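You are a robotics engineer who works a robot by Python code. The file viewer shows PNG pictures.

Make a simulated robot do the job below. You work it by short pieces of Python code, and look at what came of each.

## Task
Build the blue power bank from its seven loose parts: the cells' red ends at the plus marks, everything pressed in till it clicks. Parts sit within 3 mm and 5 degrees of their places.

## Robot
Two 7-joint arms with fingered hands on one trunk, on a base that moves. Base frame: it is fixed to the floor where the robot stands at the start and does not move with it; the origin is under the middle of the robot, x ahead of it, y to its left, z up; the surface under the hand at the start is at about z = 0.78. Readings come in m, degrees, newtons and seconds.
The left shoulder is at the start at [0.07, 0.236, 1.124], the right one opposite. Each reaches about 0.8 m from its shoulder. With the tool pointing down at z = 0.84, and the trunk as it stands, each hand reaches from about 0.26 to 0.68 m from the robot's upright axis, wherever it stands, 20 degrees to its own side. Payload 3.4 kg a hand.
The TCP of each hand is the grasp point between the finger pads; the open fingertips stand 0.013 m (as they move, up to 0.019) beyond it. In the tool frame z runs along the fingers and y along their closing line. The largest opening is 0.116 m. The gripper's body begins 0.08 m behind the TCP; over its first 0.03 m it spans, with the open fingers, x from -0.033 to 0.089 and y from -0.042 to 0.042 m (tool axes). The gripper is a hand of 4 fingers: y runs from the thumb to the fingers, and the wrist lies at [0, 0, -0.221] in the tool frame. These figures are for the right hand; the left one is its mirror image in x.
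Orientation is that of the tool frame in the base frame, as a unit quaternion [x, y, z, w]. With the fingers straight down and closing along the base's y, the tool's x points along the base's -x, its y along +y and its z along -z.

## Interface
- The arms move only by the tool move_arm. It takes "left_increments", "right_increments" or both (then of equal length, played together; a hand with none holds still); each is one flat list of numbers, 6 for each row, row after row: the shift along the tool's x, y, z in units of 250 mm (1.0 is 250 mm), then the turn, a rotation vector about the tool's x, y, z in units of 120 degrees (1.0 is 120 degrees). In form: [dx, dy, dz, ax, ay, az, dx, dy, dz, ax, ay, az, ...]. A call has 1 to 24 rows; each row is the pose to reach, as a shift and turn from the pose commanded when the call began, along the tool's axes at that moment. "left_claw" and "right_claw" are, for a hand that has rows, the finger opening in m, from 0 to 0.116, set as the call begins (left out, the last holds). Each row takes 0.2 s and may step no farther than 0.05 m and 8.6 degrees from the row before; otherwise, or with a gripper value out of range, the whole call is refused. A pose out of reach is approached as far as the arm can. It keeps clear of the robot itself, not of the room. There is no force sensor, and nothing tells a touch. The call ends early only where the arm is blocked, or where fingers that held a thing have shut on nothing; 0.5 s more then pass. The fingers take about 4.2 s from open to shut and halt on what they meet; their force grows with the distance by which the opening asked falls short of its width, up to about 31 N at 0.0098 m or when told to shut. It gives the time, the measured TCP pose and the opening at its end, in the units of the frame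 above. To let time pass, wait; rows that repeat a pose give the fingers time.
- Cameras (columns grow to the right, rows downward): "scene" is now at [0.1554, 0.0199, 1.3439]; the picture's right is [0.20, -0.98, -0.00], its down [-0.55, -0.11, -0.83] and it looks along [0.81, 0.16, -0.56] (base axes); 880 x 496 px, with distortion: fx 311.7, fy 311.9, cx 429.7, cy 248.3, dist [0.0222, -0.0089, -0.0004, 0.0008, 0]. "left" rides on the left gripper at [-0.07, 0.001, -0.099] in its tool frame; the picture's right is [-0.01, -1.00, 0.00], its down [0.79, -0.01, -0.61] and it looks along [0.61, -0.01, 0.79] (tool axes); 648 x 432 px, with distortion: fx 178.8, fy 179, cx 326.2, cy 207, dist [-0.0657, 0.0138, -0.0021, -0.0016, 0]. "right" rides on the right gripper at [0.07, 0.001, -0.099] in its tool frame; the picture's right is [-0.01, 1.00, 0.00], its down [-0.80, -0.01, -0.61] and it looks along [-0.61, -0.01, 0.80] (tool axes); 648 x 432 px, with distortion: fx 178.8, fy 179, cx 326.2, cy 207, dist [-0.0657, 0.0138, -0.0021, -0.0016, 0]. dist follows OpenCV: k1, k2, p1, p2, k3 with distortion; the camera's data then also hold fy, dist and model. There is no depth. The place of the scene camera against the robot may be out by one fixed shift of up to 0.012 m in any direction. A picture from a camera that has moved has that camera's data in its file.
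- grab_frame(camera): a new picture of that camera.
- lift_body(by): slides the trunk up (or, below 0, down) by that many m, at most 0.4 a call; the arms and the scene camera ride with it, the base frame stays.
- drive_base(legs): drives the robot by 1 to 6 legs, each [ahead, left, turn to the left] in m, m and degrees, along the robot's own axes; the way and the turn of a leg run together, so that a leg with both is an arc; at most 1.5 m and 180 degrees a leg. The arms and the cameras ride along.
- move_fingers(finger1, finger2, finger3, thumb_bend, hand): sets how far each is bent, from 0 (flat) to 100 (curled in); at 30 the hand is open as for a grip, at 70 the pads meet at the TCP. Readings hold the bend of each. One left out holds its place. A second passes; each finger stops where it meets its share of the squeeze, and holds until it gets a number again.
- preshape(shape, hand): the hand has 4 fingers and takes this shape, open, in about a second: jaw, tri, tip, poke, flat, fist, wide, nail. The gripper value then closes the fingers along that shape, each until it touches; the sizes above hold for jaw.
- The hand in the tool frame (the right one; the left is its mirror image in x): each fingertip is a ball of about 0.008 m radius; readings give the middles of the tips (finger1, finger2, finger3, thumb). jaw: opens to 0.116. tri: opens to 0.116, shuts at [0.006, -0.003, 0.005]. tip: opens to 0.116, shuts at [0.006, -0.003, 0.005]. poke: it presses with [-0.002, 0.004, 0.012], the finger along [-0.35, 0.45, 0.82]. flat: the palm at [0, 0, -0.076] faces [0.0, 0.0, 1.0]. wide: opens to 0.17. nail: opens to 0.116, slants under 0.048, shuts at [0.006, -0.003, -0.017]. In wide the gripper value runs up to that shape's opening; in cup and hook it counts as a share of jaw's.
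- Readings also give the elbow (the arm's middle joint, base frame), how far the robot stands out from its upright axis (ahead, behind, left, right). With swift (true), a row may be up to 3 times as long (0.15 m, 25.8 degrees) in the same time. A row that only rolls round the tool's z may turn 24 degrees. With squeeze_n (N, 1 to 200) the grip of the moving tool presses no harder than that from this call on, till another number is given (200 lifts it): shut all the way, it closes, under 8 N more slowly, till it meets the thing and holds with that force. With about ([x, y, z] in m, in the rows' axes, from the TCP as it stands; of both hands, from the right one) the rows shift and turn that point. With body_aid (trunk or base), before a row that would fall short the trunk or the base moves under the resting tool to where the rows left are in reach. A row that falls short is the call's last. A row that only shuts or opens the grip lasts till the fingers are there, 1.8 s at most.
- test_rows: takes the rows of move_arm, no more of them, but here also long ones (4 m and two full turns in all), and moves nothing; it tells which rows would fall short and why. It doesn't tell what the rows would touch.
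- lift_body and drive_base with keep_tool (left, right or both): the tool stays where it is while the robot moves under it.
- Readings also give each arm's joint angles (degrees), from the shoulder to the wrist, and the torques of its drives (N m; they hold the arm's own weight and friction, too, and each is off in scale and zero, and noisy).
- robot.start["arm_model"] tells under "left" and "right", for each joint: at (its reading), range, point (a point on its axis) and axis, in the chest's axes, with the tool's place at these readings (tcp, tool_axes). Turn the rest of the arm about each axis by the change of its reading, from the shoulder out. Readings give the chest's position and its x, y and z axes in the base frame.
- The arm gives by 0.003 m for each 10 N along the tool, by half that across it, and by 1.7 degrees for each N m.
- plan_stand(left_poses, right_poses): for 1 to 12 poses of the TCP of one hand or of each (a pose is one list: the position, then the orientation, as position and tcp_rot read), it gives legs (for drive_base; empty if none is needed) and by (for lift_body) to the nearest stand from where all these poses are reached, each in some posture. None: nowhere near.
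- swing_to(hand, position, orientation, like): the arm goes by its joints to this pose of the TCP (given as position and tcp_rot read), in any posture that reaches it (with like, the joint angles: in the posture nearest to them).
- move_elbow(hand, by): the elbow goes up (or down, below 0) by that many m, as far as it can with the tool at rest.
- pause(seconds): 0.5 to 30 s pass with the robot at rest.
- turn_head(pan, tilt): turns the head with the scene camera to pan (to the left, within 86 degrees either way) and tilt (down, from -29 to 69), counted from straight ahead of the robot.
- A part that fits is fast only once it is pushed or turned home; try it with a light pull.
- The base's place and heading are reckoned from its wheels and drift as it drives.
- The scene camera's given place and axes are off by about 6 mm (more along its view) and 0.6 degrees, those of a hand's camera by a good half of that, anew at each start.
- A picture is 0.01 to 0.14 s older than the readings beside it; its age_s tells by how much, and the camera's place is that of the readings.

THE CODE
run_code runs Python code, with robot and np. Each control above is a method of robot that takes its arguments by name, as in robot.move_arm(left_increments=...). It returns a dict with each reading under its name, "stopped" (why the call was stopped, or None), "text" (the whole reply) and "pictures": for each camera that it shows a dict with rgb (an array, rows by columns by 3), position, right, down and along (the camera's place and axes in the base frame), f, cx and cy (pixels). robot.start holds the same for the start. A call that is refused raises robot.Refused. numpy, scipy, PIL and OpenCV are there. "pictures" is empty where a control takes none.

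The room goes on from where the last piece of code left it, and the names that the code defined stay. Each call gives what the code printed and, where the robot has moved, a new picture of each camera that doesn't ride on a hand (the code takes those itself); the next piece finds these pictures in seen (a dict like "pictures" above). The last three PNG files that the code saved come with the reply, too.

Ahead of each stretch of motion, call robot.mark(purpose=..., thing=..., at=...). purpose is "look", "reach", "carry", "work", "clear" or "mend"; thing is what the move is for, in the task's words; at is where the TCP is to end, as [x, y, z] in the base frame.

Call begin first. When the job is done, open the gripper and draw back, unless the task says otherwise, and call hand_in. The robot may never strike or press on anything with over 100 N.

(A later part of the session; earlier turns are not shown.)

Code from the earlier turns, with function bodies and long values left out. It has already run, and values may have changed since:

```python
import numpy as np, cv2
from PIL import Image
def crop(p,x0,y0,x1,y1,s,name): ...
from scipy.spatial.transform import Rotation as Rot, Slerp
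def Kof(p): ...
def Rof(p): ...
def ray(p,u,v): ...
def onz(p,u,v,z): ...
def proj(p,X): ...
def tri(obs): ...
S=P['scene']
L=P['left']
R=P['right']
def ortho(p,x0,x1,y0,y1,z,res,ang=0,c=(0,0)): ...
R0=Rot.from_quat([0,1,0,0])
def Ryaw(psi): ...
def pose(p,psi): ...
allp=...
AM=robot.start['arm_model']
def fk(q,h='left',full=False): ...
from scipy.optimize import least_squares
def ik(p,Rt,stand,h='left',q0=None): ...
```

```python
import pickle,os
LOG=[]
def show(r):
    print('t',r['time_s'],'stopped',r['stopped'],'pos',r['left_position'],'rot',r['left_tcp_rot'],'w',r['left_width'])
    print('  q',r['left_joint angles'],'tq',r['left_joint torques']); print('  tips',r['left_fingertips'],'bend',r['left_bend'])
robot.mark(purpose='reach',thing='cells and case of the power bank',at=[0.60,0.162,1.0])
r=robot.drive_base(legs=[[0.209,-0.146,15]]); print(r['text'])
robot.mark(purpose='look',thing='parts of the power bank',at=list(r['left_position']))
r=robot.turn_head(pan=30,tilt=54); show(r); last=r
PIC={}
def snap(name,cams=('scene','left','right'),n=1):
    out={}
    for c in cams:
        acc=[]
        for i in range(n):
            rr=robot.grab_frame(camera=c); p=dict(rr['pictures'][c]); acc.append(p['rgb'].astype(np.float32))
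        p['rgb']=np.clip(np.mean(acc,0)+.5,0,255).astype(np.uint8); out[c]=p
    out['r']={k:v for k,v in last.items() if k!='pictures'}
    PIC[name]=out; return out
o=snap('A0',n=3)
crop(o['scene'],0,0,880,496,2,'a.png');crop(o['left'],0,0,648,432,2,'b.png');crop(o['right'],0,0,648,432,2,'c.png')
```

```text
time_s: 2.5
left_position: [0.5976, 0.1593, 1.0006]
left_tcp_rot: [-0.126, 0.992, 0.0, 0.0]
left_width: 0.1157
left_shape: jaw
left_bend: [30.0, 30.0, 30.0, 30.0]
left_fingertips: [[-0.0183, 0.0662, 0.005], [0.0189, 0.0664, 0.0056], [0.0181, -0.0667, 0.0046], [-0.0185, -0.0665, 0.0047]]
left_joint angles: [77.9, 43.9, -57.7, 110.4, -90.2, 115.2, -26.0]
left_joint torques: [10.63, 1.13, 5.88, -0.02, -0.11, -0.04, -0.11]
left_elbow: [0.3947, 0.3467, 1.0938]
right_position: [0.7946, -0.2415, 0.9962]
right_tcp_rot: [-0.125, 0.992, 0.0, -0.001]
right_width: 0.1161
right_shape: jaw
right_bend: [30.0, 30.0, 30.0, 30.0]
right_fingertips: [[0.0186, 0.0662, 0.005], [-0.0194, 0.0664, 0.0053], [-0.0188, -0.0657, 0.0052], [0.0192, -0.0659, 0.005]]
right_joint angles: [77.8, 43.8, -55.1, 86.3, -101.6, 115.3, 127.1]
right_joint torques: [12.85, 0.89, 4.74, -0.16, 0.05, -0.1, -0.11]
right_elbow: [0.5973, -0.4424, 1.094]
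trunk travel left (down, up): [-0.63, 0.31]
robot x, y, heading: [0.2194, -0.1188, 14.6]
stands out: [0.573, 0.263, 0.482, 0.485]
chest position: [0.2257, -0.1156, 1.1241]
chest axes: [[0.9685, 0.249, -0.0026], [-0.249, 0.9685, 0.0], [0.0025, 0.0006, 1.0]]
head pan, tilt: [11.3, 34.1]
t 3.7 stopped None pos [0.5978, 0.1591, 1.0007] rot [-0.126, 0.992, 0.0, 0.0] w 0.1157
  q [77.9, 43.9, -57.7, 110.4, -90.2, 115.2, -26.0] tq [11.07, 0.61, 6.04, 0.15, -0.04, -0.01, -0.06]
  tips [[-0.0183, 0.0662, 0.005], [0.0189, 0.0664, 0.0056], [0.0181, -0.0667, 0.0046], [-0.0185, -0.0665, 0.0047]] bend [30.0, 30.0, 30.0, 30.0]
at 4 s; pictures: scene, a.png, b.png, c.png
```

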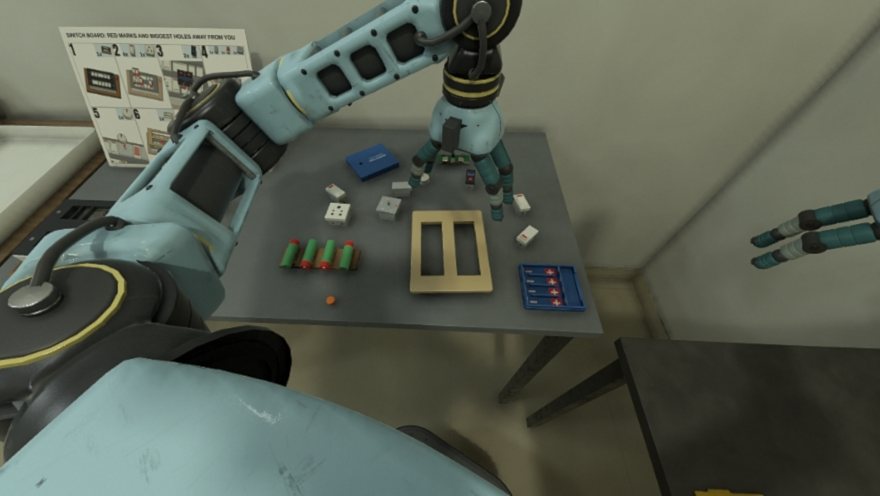

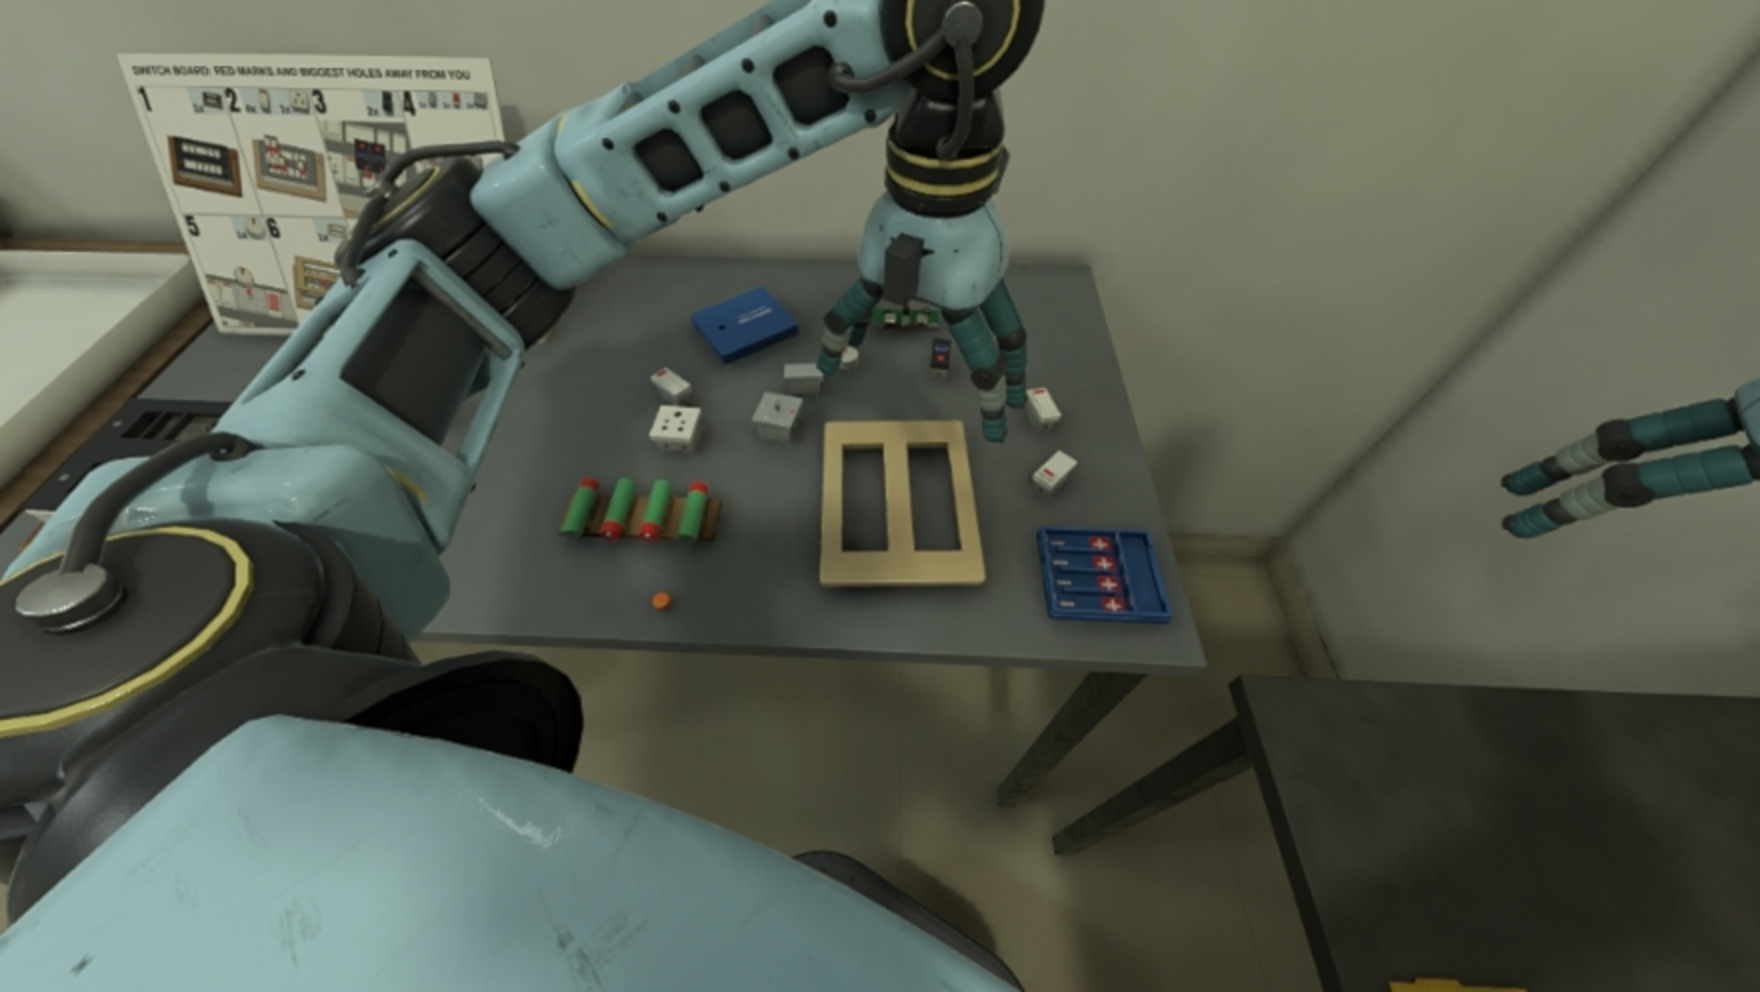

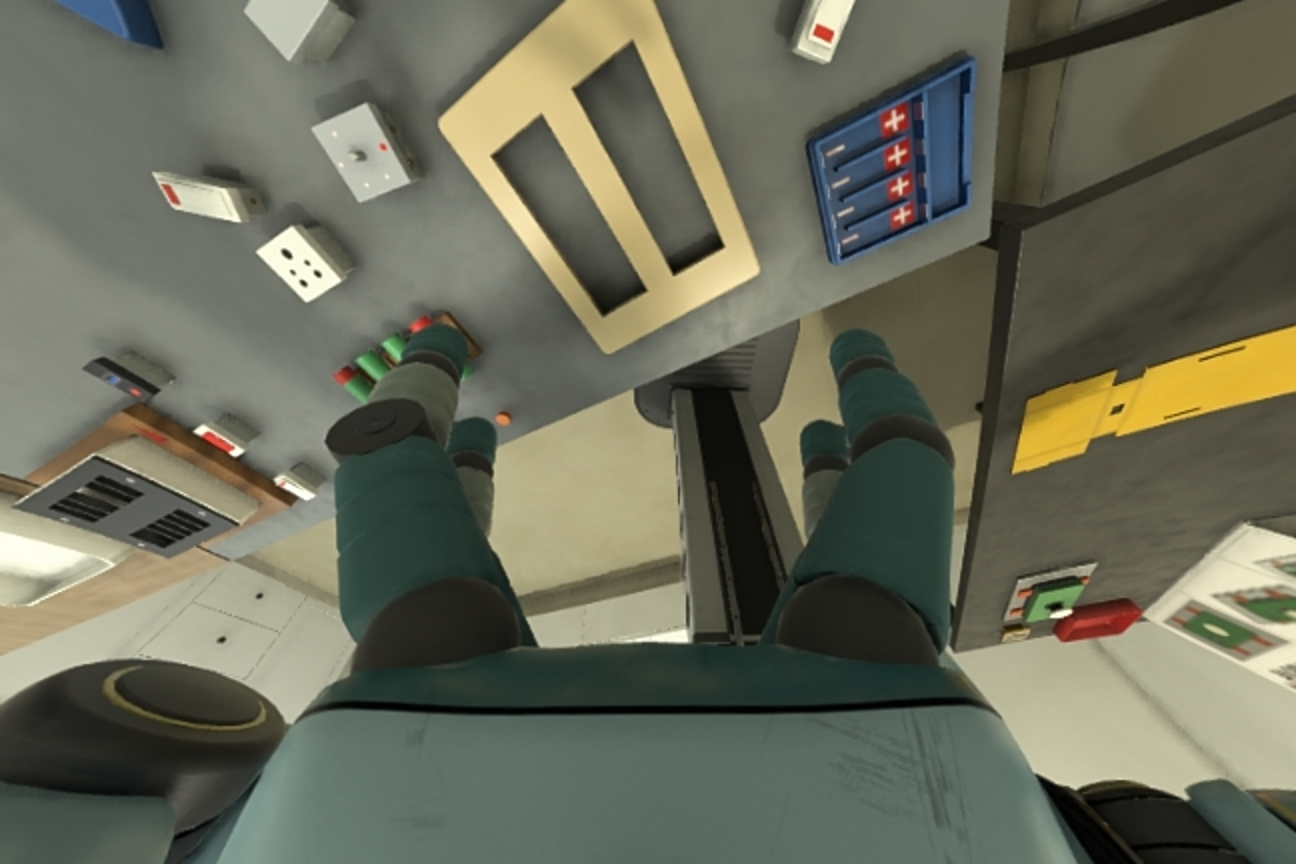

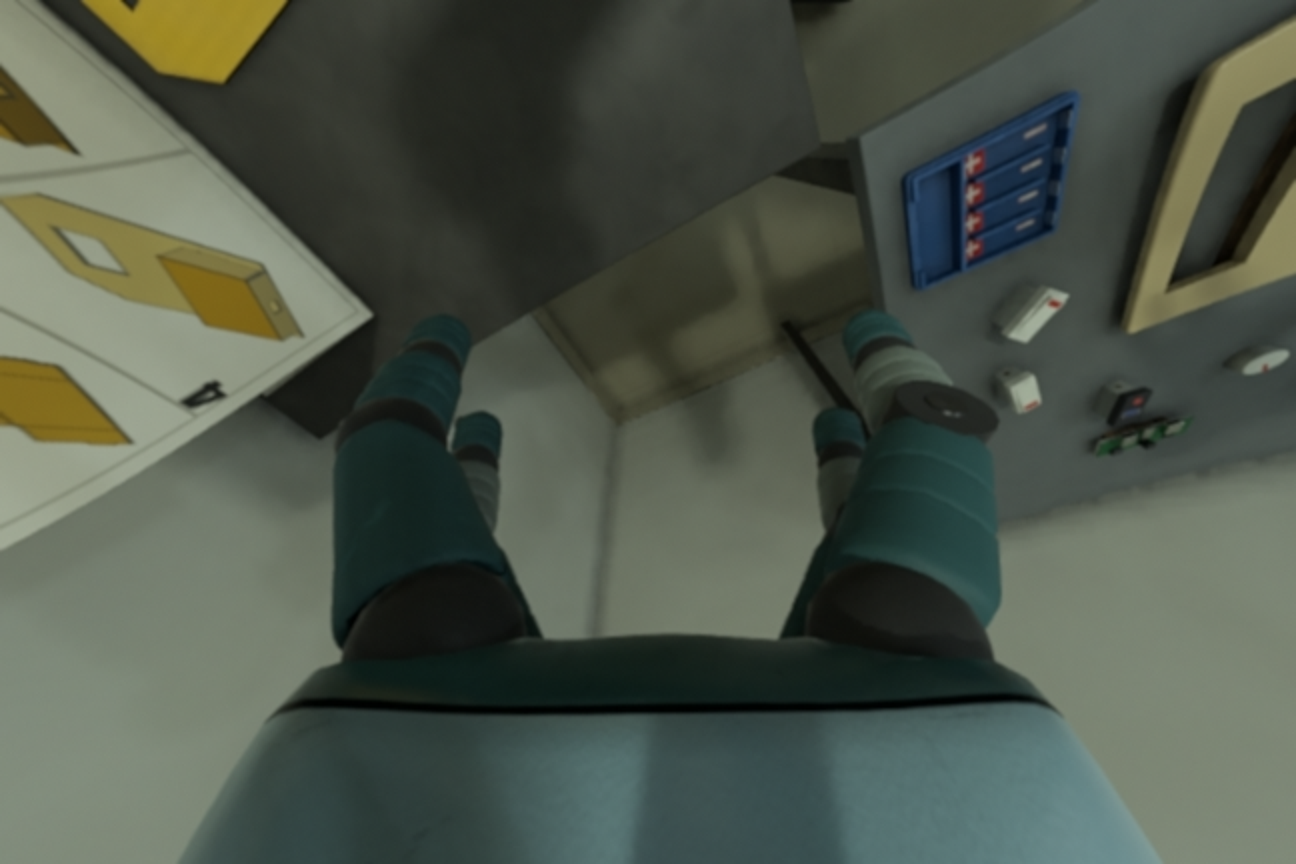

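```python
from PIL import ImageDraw
def zoom(p,x0,y0,x1,y1,s,name,gain=1.0,gam=1.0,pts=None,lines=None,grid=10):
    a=p['rgb'][y0:y1,x0:x1].astype(np.float32)
    a=cv2.resize(a,None,fx=s,fy=s,interpolation=cv2.INTER_LANCZOS4)
    a=np.clip(255*(np.clip(a,0,255)*gain/255)**gam,0,255).astype(np.uint8)
    im=Image.fromarray(a); d=ImageDraw.Draw(im)
    f=lambda u,v:((u-x0+.5)*s,(v-y0+.5)*s)
    if grid:
        for u in range((x0//grid+1)*grid,x1,grid):
            X=f(u,0)[0]; d.line([(X,0),(X,8)],fill='yellow'); d.text((X+2,8),str(u),fill='yellow')
        for v in range((y0//grid+1)*grid,y1,grid):
            Y=f(0,v)[1]; d.line([(0,Y),(8,Y)],fill='yellow'); d.text((10,Y-5),str(v),fill='yellow')
    if pts is not None:
        for u,v in proj(p,pts):
            X,Y=f(u,v); d.ellipse([X-3,Y-3,X+3,Y+3],outline='yellow')
    if lines is not None:
        for ln in lines:
            ln=np.array(ln); q=np.concatenate([np.linspace(ln[i],ln[i+1],8) for i in range(len(ln)-1)])
            d.line([f(u,v) for u,v in proj(p,q)],fill=(255,255,0),width=1)
    im.save(name); return im
o=snap('A0',n=6)
zoom(o['scene'],505,252,600,322,14,'a.png',1.5,.8);zoom(o['left'],395,20,500,140,10,'b.png',1.2,.8);zoom(o['right'],442,38,550,152,10,'c.png',1.5,.8)
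```

```text
at 4 s; pictures: a.png, b.png, c.png
```

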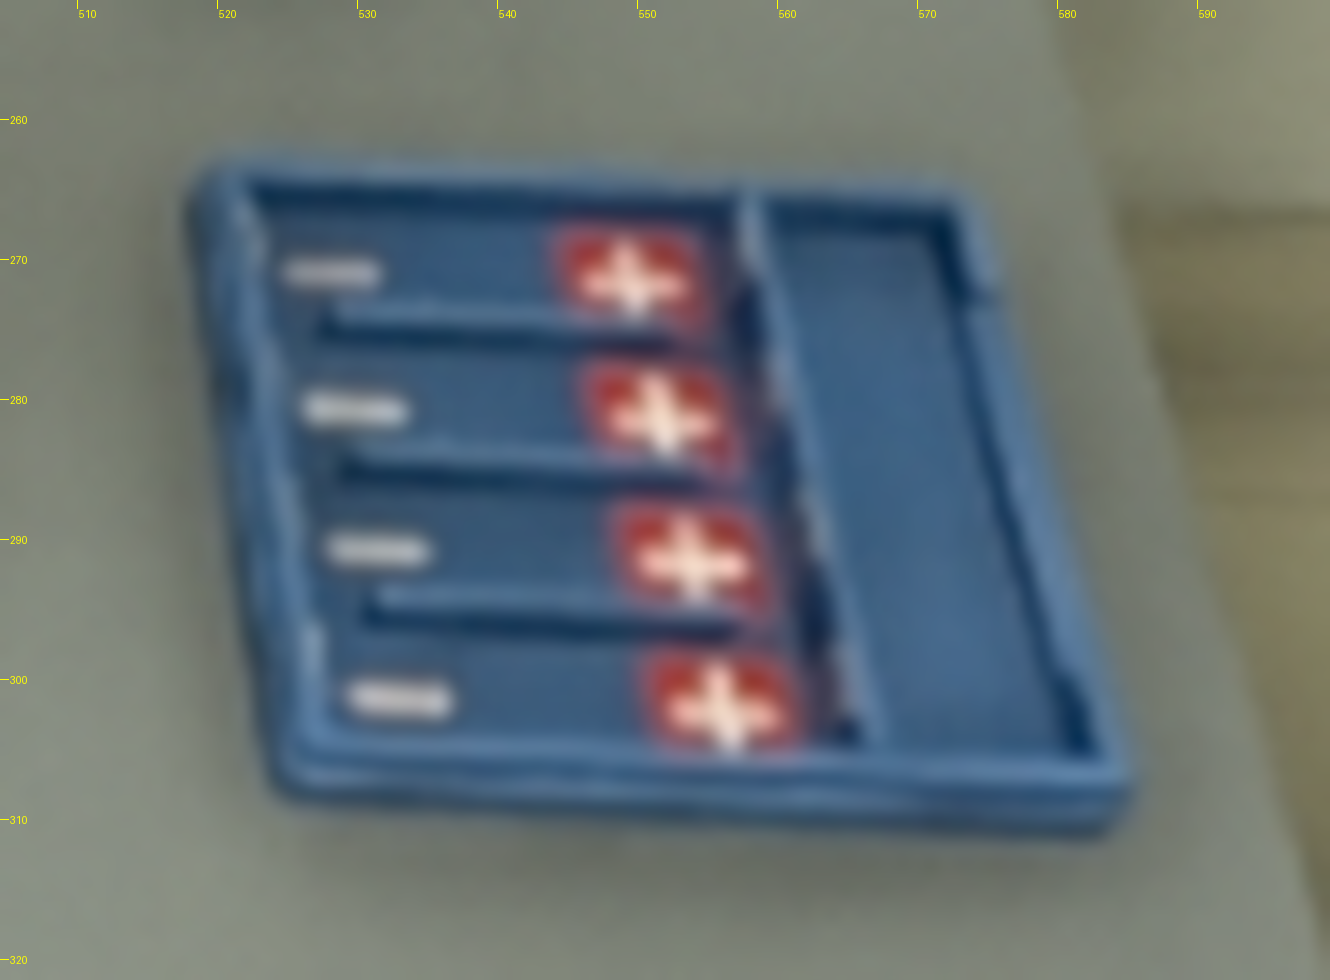

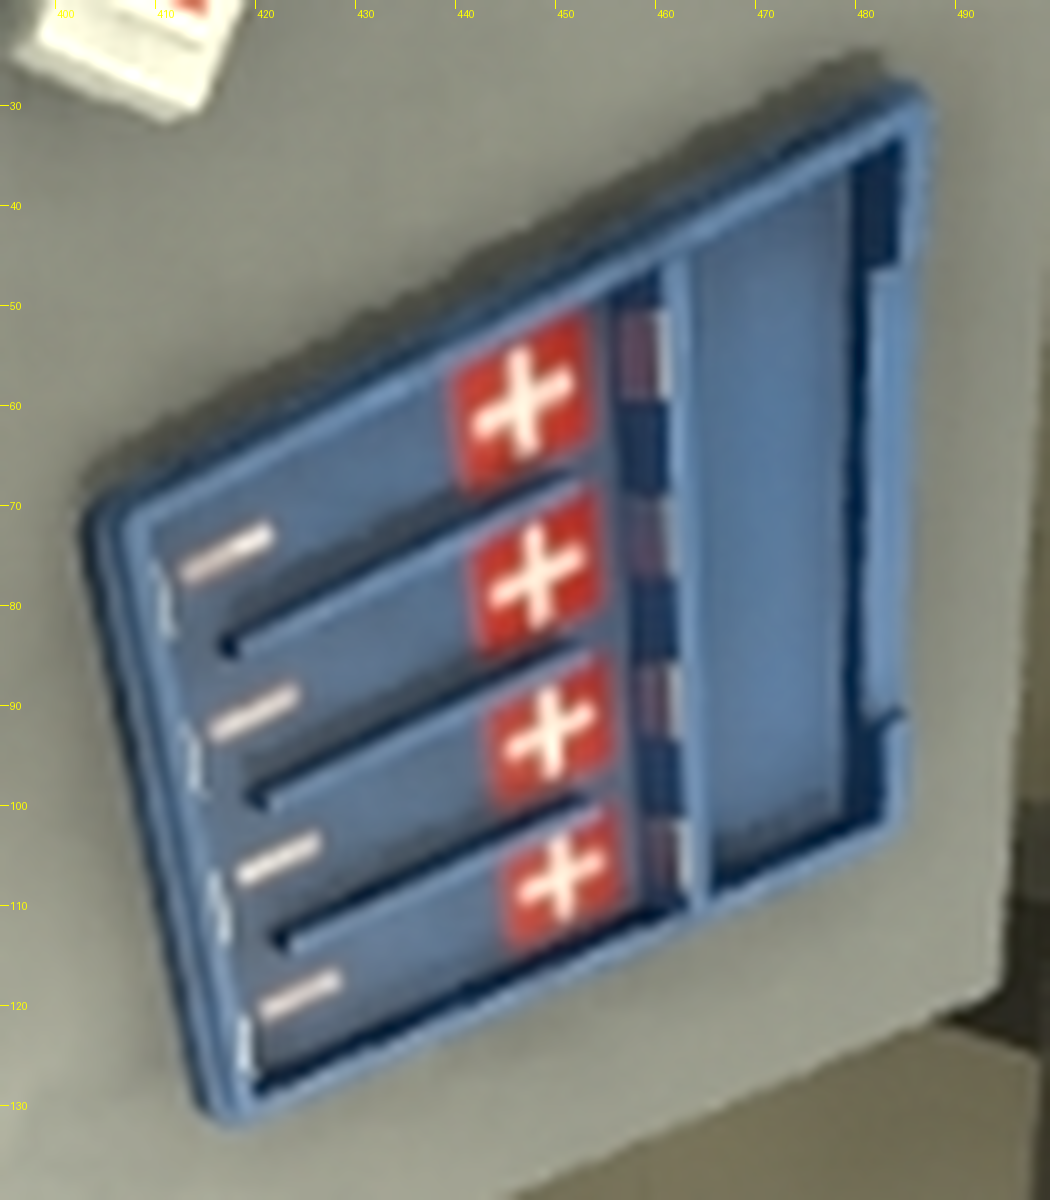

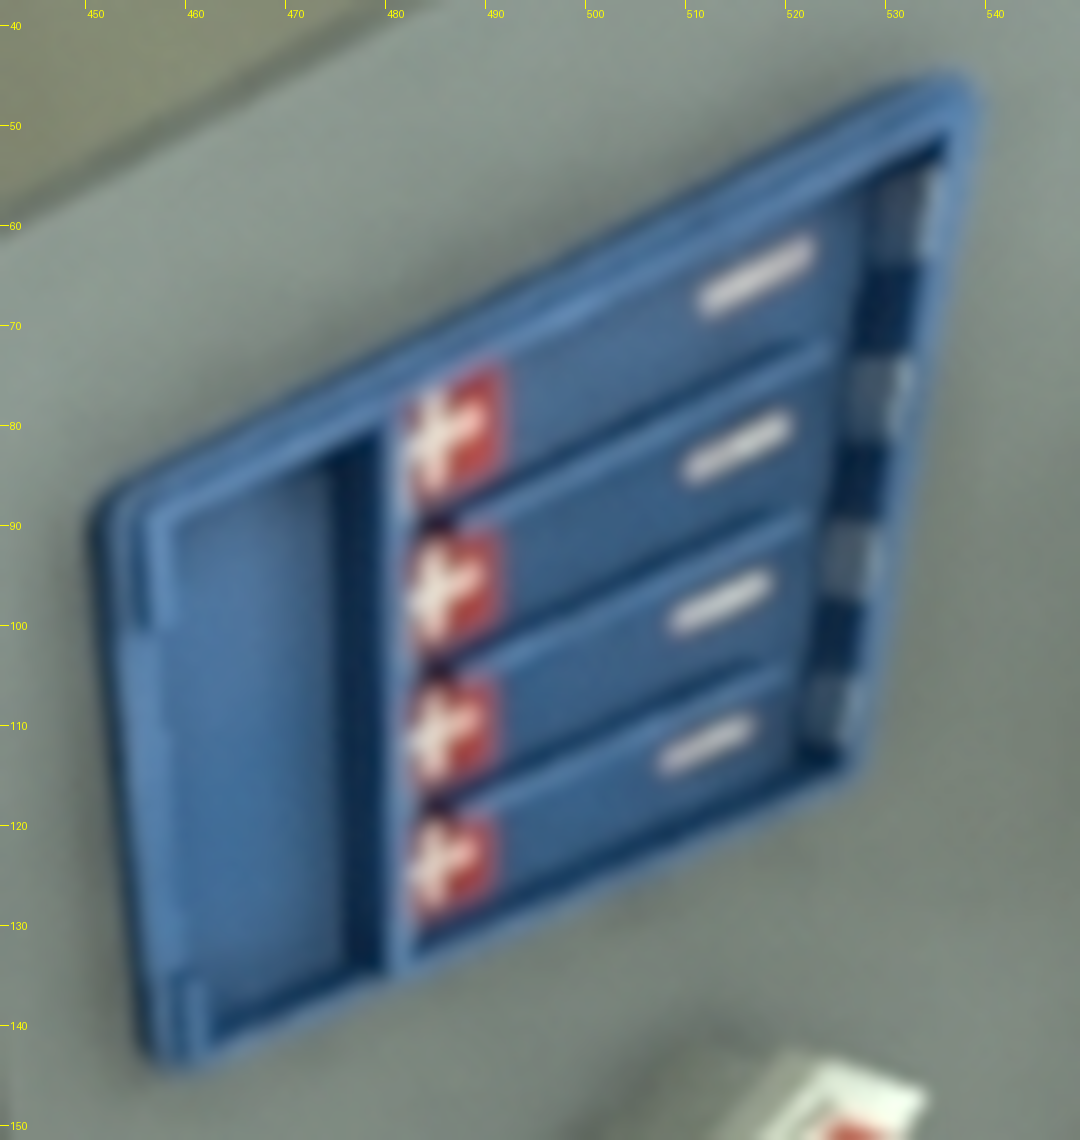

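```python
OBS=[]  # (pic,cam,point,u,v,sigma)
def add(pic,cam,z,d,sig=0.3):
    x0,y0,s=z
    for k,(X,Y) in d.items():
        OBS[:]=[o for o in OBS if o[:3]!=(pic,cam,k)]
        OBS.append((pic,cam,k,X/s+x0-.5,Y/s+y0-.5,sig))
add('A0','scene',(505,252,14),dict(p1=(632,283),p2=(660,420),p3=(690,563),p4=(724,712),m1=(332,273),m2=(354,409),m3=(378,550),m4=(401,699)),.2)
add('A0','left',(395,20,10),dict(p1=(524,401),p2=(537,575),p3=(550,731),p4=(561,875),m1=(227,555),m2=(254,713),m3=(278,859),m4=(301,995)),.2)
add('A0','right',(442,38,10),dict(p4=(437,440),p3=(437,592),p2=(436,733),p1=(435,865),m4=(756,277),m3=(737,448),m2=(721,601),m1=(705,744)),.3)
add('A0','scene',(505,252,14),dict(fl=(232,172),fr=(965,197),nr=(1108,768),nl=(303,742),df=(750,190),dn=(872,758)),.6)
add('A0','left',(395,20,10),dict(fl=(135,520),fr=(915,112),nr=(893,828),nl=(238,1112),df=(675,243),dn=(700,910)),.6)
add('A0','right',(442,38,10),dict(fl=(852,770),fr=(200,1053),nr=(158,510),nl=(962,108),df=(398,972),dn=(395,400)),.6)
for k in sorted(set(o[2] for o in OBS)):
    print(k,tri([(PIC[o[0]][o[1]],o[3],o[4]) for o in OBS if o[2]==k]))
o=PIC['A0']
zoom(o['scene'],270,228,372,312,12,'a.png',1.3,.8);zoom(o['scene'],338,135,488,200,10,'b.png',1.5,.8);zoom(o['right'],535,180,610,240,16,'c.png',1.8,.8)
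```

```text
df (array([0.7422, 0.0121, 0.8   ]), [array([-2.1, -0.4]), array([0.6, 4.2]), array([-2.2,  2.8])])
dn (array([ 0.677 , -0.0453,  0.8   ]), [array([-1.7,  0.1]), array([0.6, 2.8]), array([-2.4,  3.9])])
fl (array([0.6962, 0.065 , 0.7976]), [array([-2. , -0.2]), array([1.4, 3.1]), array([-2.5,  3.1])])
fr (array([ 0.7627, -0.0101,  0.798 ]), [array([-2.,  0.]), array([0.6, 3.6]), array([-1.5,  2.6])])
m1 (array([0.698 , 0.0469, 0.7887]), [array([-1.9, -0.1]), array([1.4, 2.3]), array([-1.9,  2.6])])
m2 (array([0.6814, 0.0323, 0.7887]), [array([-2.,  0.]), array([1.4, 2.2]), array([-2.1,  2.9])])
m3 (array([0.6651, 0.0178, 0.7888]), [array([-2. ,  0.1]), array([1.5, 2. ]), array([-2.3,  3.1])])
m4 (array([0.6485, 0.0031, 0.7888]), [array([-2. ,  0.1]), array([1.4, 1.8]), array([-2.4,  3.5])])
nl (array([0.6301, 0.0077, 0.7965]), [array([-1.8,  0.2]), array([1.4, 1.6]), array([-2.9,  3.8])])
nr (array([ 0.6968, -0.068 ,  0.7984]), [array([-1.5,  0.7]), array([0.7, 2. ]), array([-1.2,  3.3])])
p1 (array([0.7257, 0.016 , 0.789 ]), [array([-1.8, -0.1]), array([0.9, 2.8]), array([-1.7,  2.5])])
p2 (array([0.709 , 0.0014, 0.7889]), [array([-1.8,  0. ]), array([1. , 2.4]), array([-1.7,  2.7])])
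p3 (array([ 0.6926, -0.0132,  0.7889]), [array([-1.8,  0.1]), array([1.1, 2.2]), array([-1.8,  2.8])])
p4 (array([ 0.6764, -0.0278,  0.789 ]), [array([-2. ,  0.1]), array([1.3, 2. ]), array([-1.9,  2.9])])
at 4 s; pictures: a.png, b.png, c.png
```

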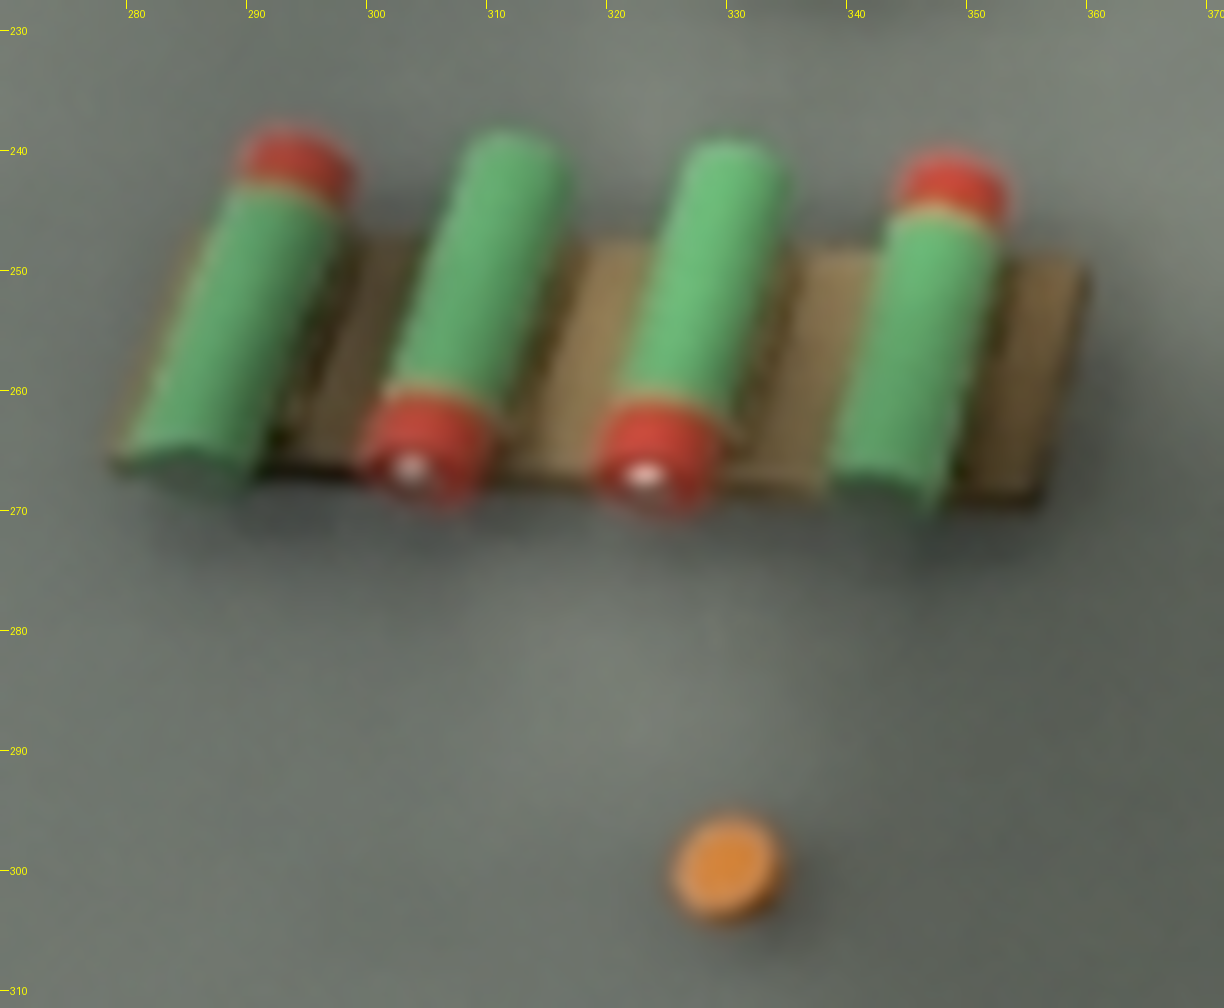

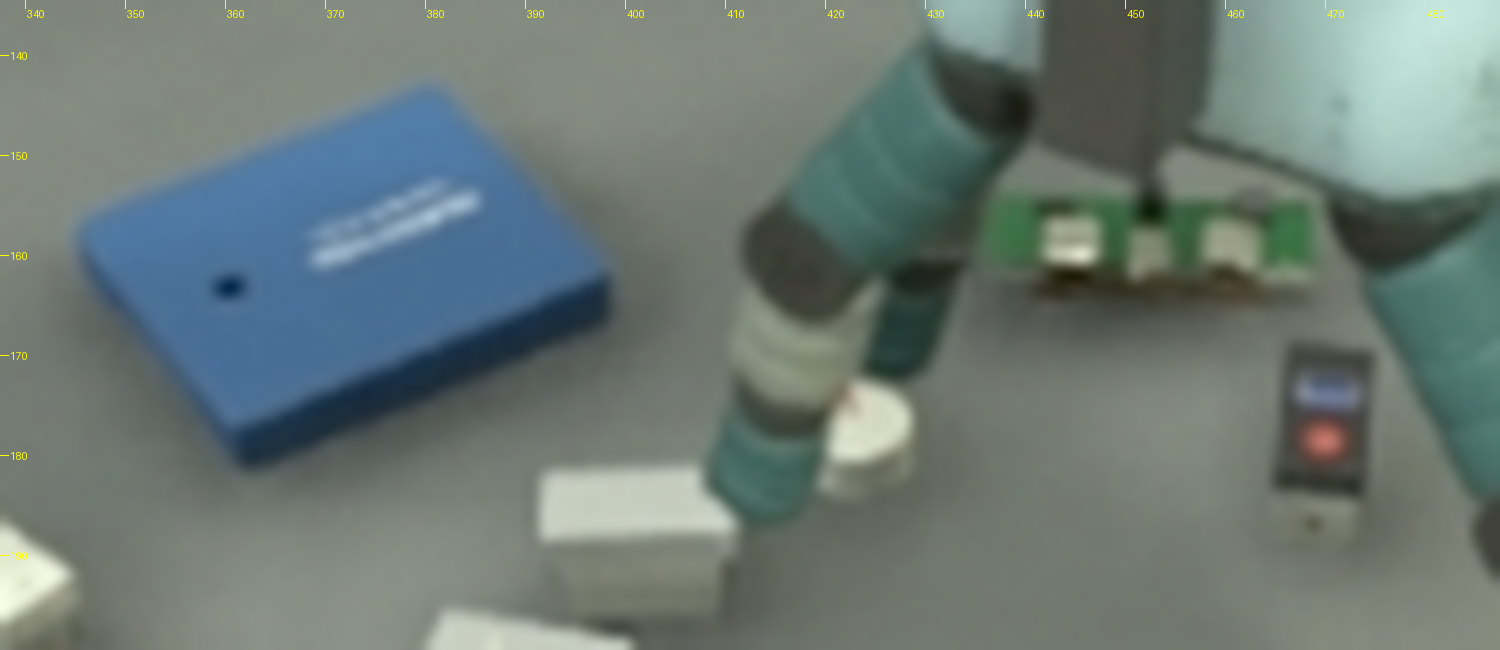

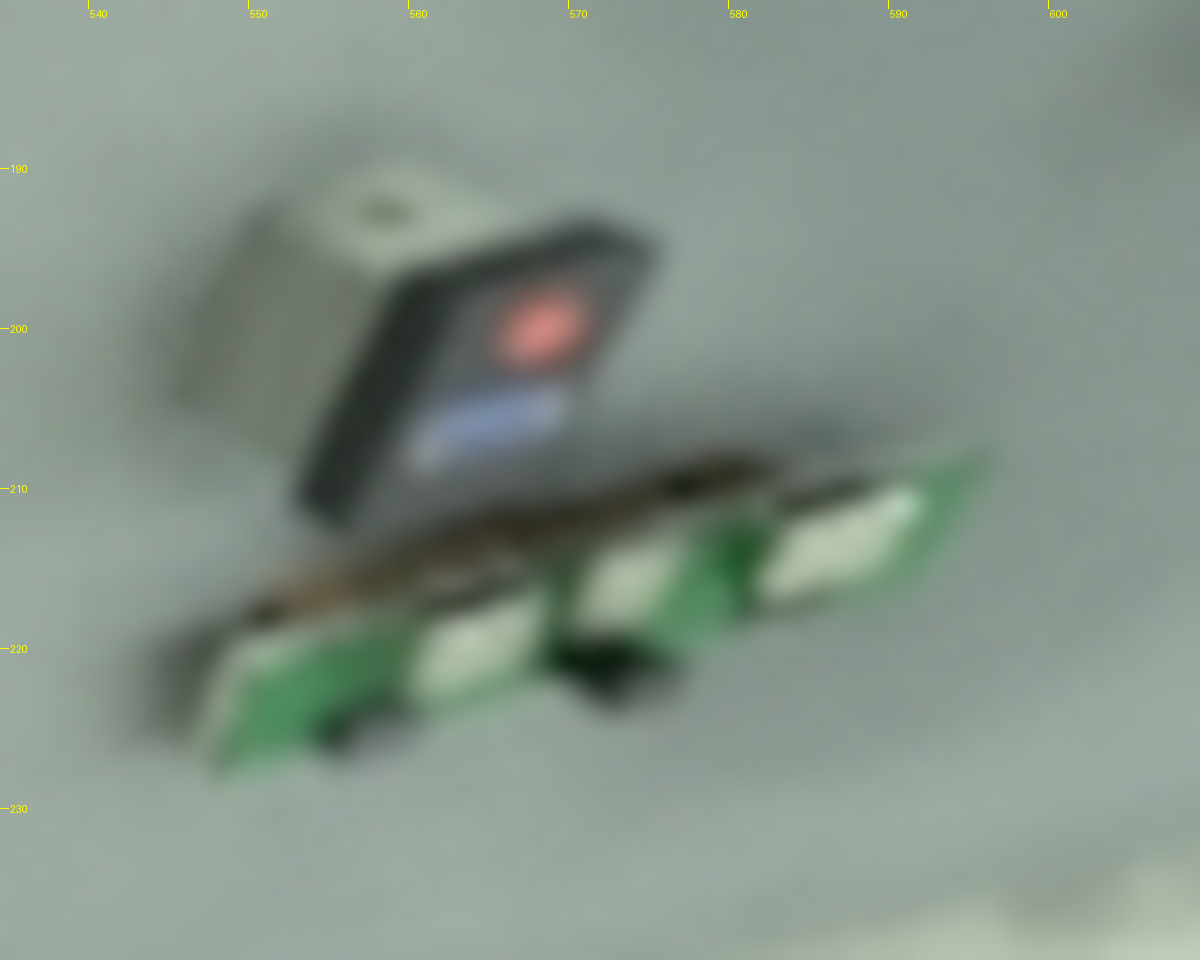

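```python
def tipsW(r,h='left'):
    return np.array(r[h+'_position'])+Rot.from_quat(r[h+'_tcp_rot']).apply(r[h+'_fingertips'])
def ball(p,c,rad=0.008):
    d=c-p['position']; D=np.linalg.norm(d); d/=D; a=np.cross(d,[0.3,0.5,.8]); a/=np.linalg.norm(a); b=np.cross(d,a)
    t=np.linspace(0,2*np.pi,25)[:,None]; return c+rad/np.sqrt(1-(rad/D)**2)*(np.cos(t)*a+np.sin(t)*b)
o=PIC['A0']
zoom(o['left'],160,140,490,270,5,'a.png',1.3,.8,lines=[ball(o['left'],c) for c in tipsW(o['r'])])
robot.mark(purpose='reach',thing='first cell',at=[0.468,0.32,0.805])
last=robot.preshape(shape='tip',hand='left'); show(last)
o=snap('A1',cams=('scene','left'),n=3)
zoom(o['left'],0,0,648,432,2,'b.png',1.2,.8,lines=[ball(o['left'],c) for c in tipsW(o['r'])],grid=50)
zoom(o['scene'],380,80,560,240,6,'c.png',1.3,.8,lines=[ball(o['scene'],c) for c in tipsW(o['r'])])
```

```text
t 4.6 stopped None pos [0.5978, 0.1591, 1.0007] rot [-0.126, 0.992, 0.0, 0.0] w 0.1157
  q [77.9, 43.9, -57.7, 110.4, -90.2, 115.2, -26.0] tq [11.39, 0.86, 5.91, 0.35, -0.04, 0.0, -0.05]
  tips [[-0.0183, 0.0662, 0.005], [0.0189, 0.0664, 0.0056], [0.0181, -0.0667, 0.0046], [-0.0185, -0.0665, 0.0047]] bend [30.0, 30.0, 30.0, 30.0]
at 5 s; pictures: scene, a.png, b.png, c.png
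```

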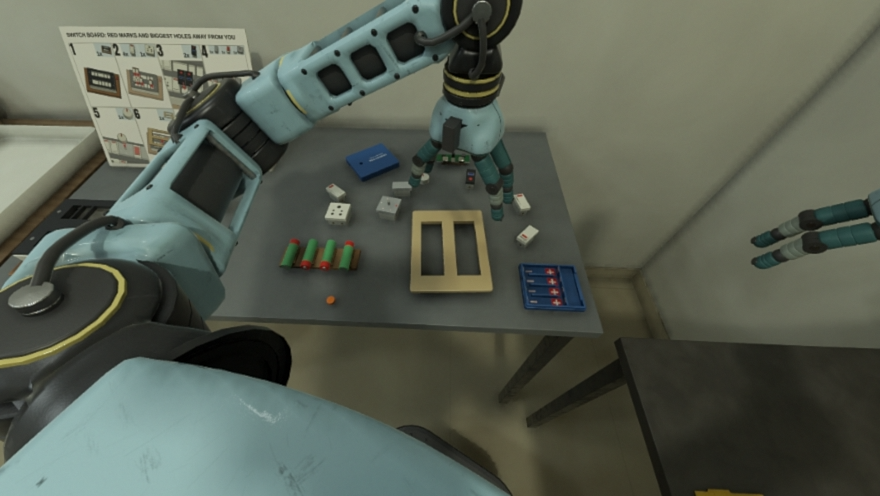

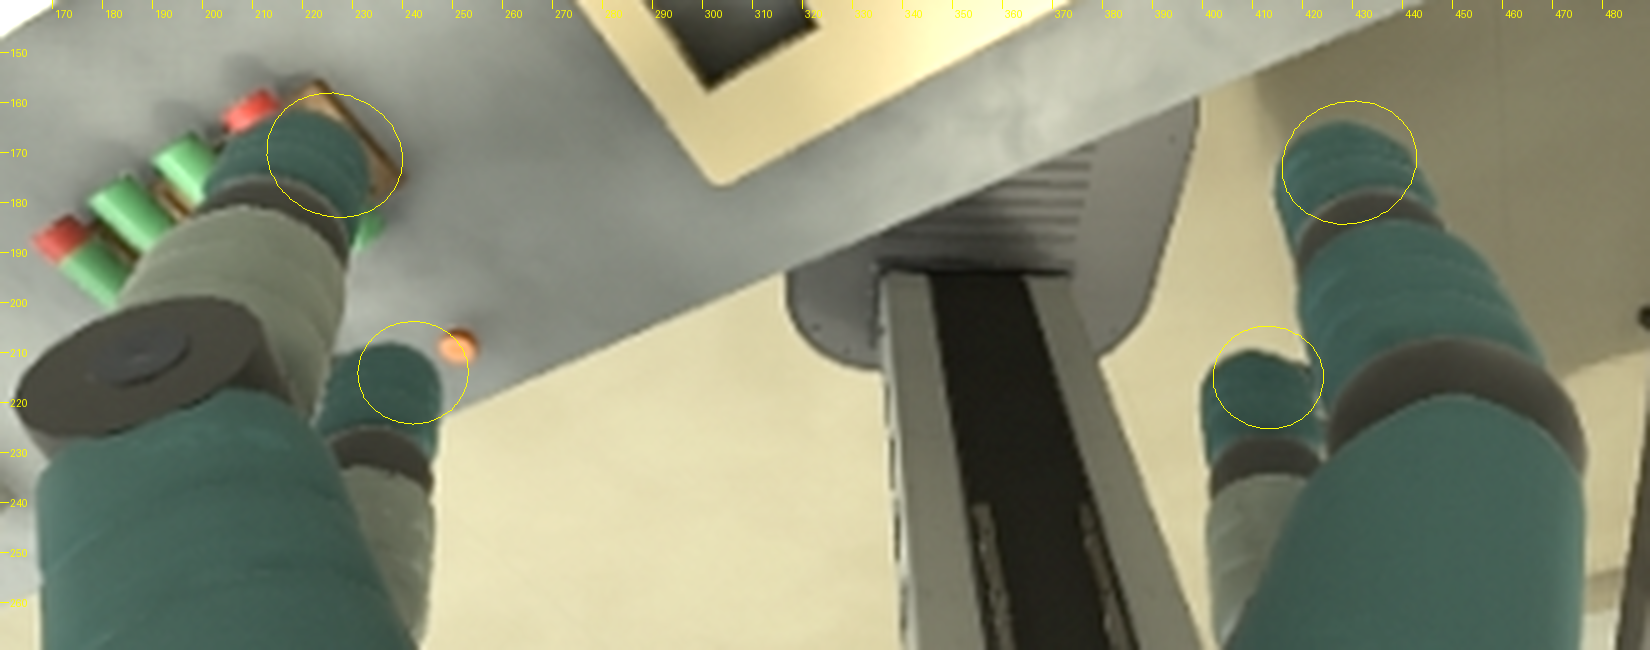

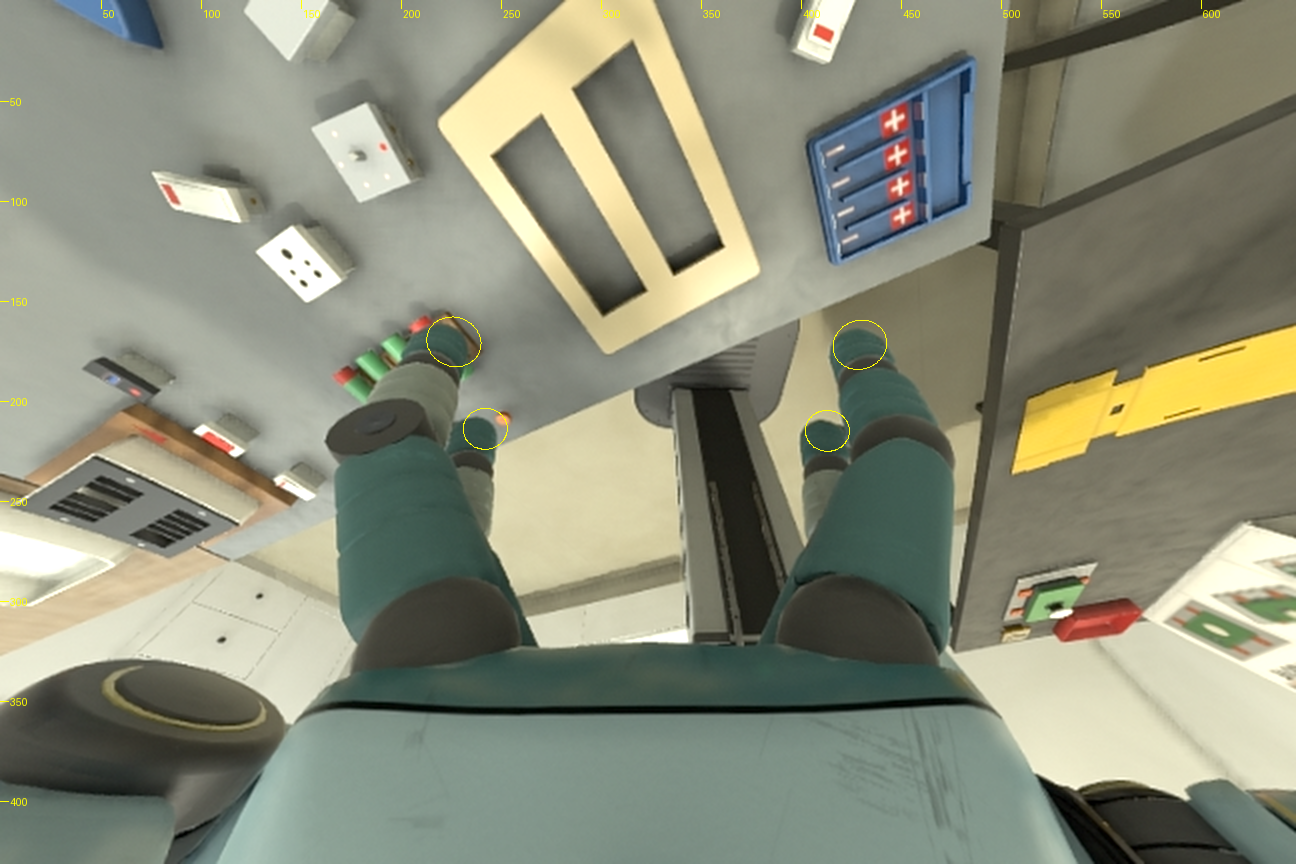

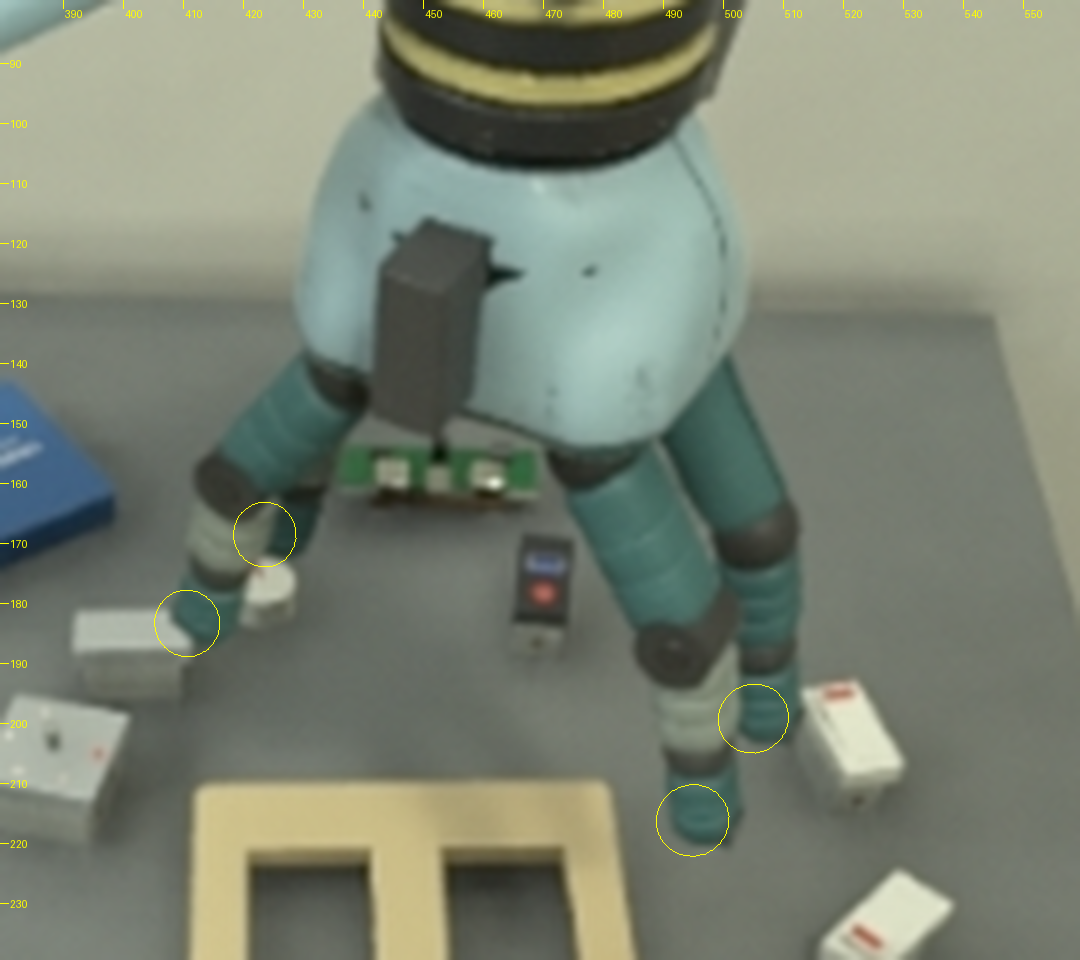

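```python
S=PIC['A0']['scene']
for n,a,b in [('A',(285.5,266.5),(294.5,241.5)),('B',(305,266.5),(312.5,241.5)),('C',(324,267),(331,242)),('D',(343.3,269),(349,243))]:
    A_=onz(S,a[0]-2,a[1],.80);B_=onz(S,b[0]-2,b[1],.80); d=B_-A_
    print(n,(A_+B_)/2,np.linalg.norm(d),np.degrees(np.arctan2(d[1],d[0])))
CMD=dict(p=np.array(last['left_position']),R=Rot.from_quat(last['left_tcp_rot']))
def yaw_of(R): 
    v=R.apply([-1,0,0]); return np.degrees(np.arctan2(v[1],v[0]))
def rows_of(poses):
    out=[]
    for p,R in poses:
        out+=list(CMD['R'].inv().apply(np.array(p)-CMD['p'])/0.25)+list(np.degrees((CMD['R'].inv()*R).as_rotvec())/120)
    return [float(x) for x in out]
def path(wps,R1=None,vmax=0.04,wmax=8.0,nmin=2,rspan=(0,1),rnd=0.03):
    # smooth path through way points, corners rounded, eased at both ends
    R1=CMD['R'] if R1 is None else R1
    W=[CMD['p']]+[np.array(w,float) for w in wps]
    pts=[W[0]]
    for i in range(1,len(W)-1):
        a=W[i-1]-W[i];b=W[i+1]-W[i];la=np.linalg.norm(a);lb=np.linalg.norm(b)
        A=W[i]+a/la*min(rnd,la*.5);B=W[i]+b/lb*min(rnd,lb*.5)
        for t in np.linspace(0,1,12): pts.append((1-t)**2*A+2*t*(1-t)*W[i]+t*t*B)
    pts.append(W[-1]); pts=np.array(pts)
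    s=np.r_[0,np.cumsum(np.linalg.norm(np.diff(pts,axis=0),axis=1)+1e-9)]
    u=np.linspace(0,1,400); Pp=np.stack([np.interp(u*s[-1],s,pts[:,k]) for k in range(3)],1)
    rv=(R1*CMD['R'].inv()).as_rotvec(); fr=np.clip((u-rspan[0])/(rspan[1]-rspan[0]),0,1)
    cost=np.r_[0,np.cumsum(np.maximum(np.linalg.norm(np.diff(Pp,axis=0),axis=1)/vmax,np.diff(fr)*np.degrees(np.linalg.norm(rv))/wmax)+1e-9)]
    n=max(nmin,int(np.ceil(cost[-1]+1.4)))
    w=np.ones(n)
    if n>=4: w[0]=.5; w[-1]=.35; w[-2]=.75
    elif n>1: w[-1]=.6
    uu=np.interp(np.cumsum(w)/w.sum()*cost[-1],cost,u)
    return [(np.array([np.interp(x,u,Pp[:,k]) for k in range(3)]),Rot.from_rotvec(rv*np.interp(x,u,fr))*CMD['R']) for x in uu]
def play(poses,claw=None,test=True,quiet=False,**kw):
    global last
    rows=rows_of(poses)
    if test:
        t=robot.test_rows(left_increments=rows)['text']; print('test:',len(poses),t)
    if claw is not None: kw['left_claw']=claw
    last=robot.move_arm(left_increments=rows,**kw)
    CMD['p'],CMD['R']=np.array(poses[-1][0]),poses[-1][1]
    Rm=Rot.from_quat(last['left_tcp_rot'])
    LOG.append((CMD['p'].copy(),CMD['R'],{k:v for k,v in last.items() if k!='pictures'}))
    if not quiet: show(last)
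    print('  err mm',np.round((np.array(last['left_position'])-CMD['p'])*1000,1),'deg',np.round(np.degrees((Rm*CMD['R'].inv()).as_rotvec()),2),'yaw',round(yaw_of(Rm),2),'stopped',last['stopped'])
    return last
ps=path([[0.478,0.302,0.875]],Ryaw(131.5))
print(len(ps),robot.test_rows(left_increments=rows_of(ps)))
```

```text
A [0.3922 0.4083 0.8   ] 0.06081937702477791 42.76317842518954
B [0.4182 0.3817 0.8   ] 0.06084745901322505 43.543639456178674
C [0.4436 0.3539 0.8   ] 0.06077327358885731 42.43857446053667
D [0.4674 0.3244 0.8   ] 0.06278584254660802 43.241665369000664
17 {'stopped': None, 'text': 'every row is in reach\nleft fingertips at the last pose, as now bent (base frame): [[0.414, 0.273, 0.87], [0.44, 0.245, 0.87], [0.539, 0.332, 0.87], [0.513, 0.361, 0.87]]', 'every row is in reach': '', 'left fingertips at the last pose, as now bent (base frame)': [[0.414, 0.273, 0.87], [0.44, 0.245, 0.87], [0.539, 0.332, 0.87], [0.513, 0.361, 0.87]], 'pictures': {}}
at 5 s; pictures: scene
```

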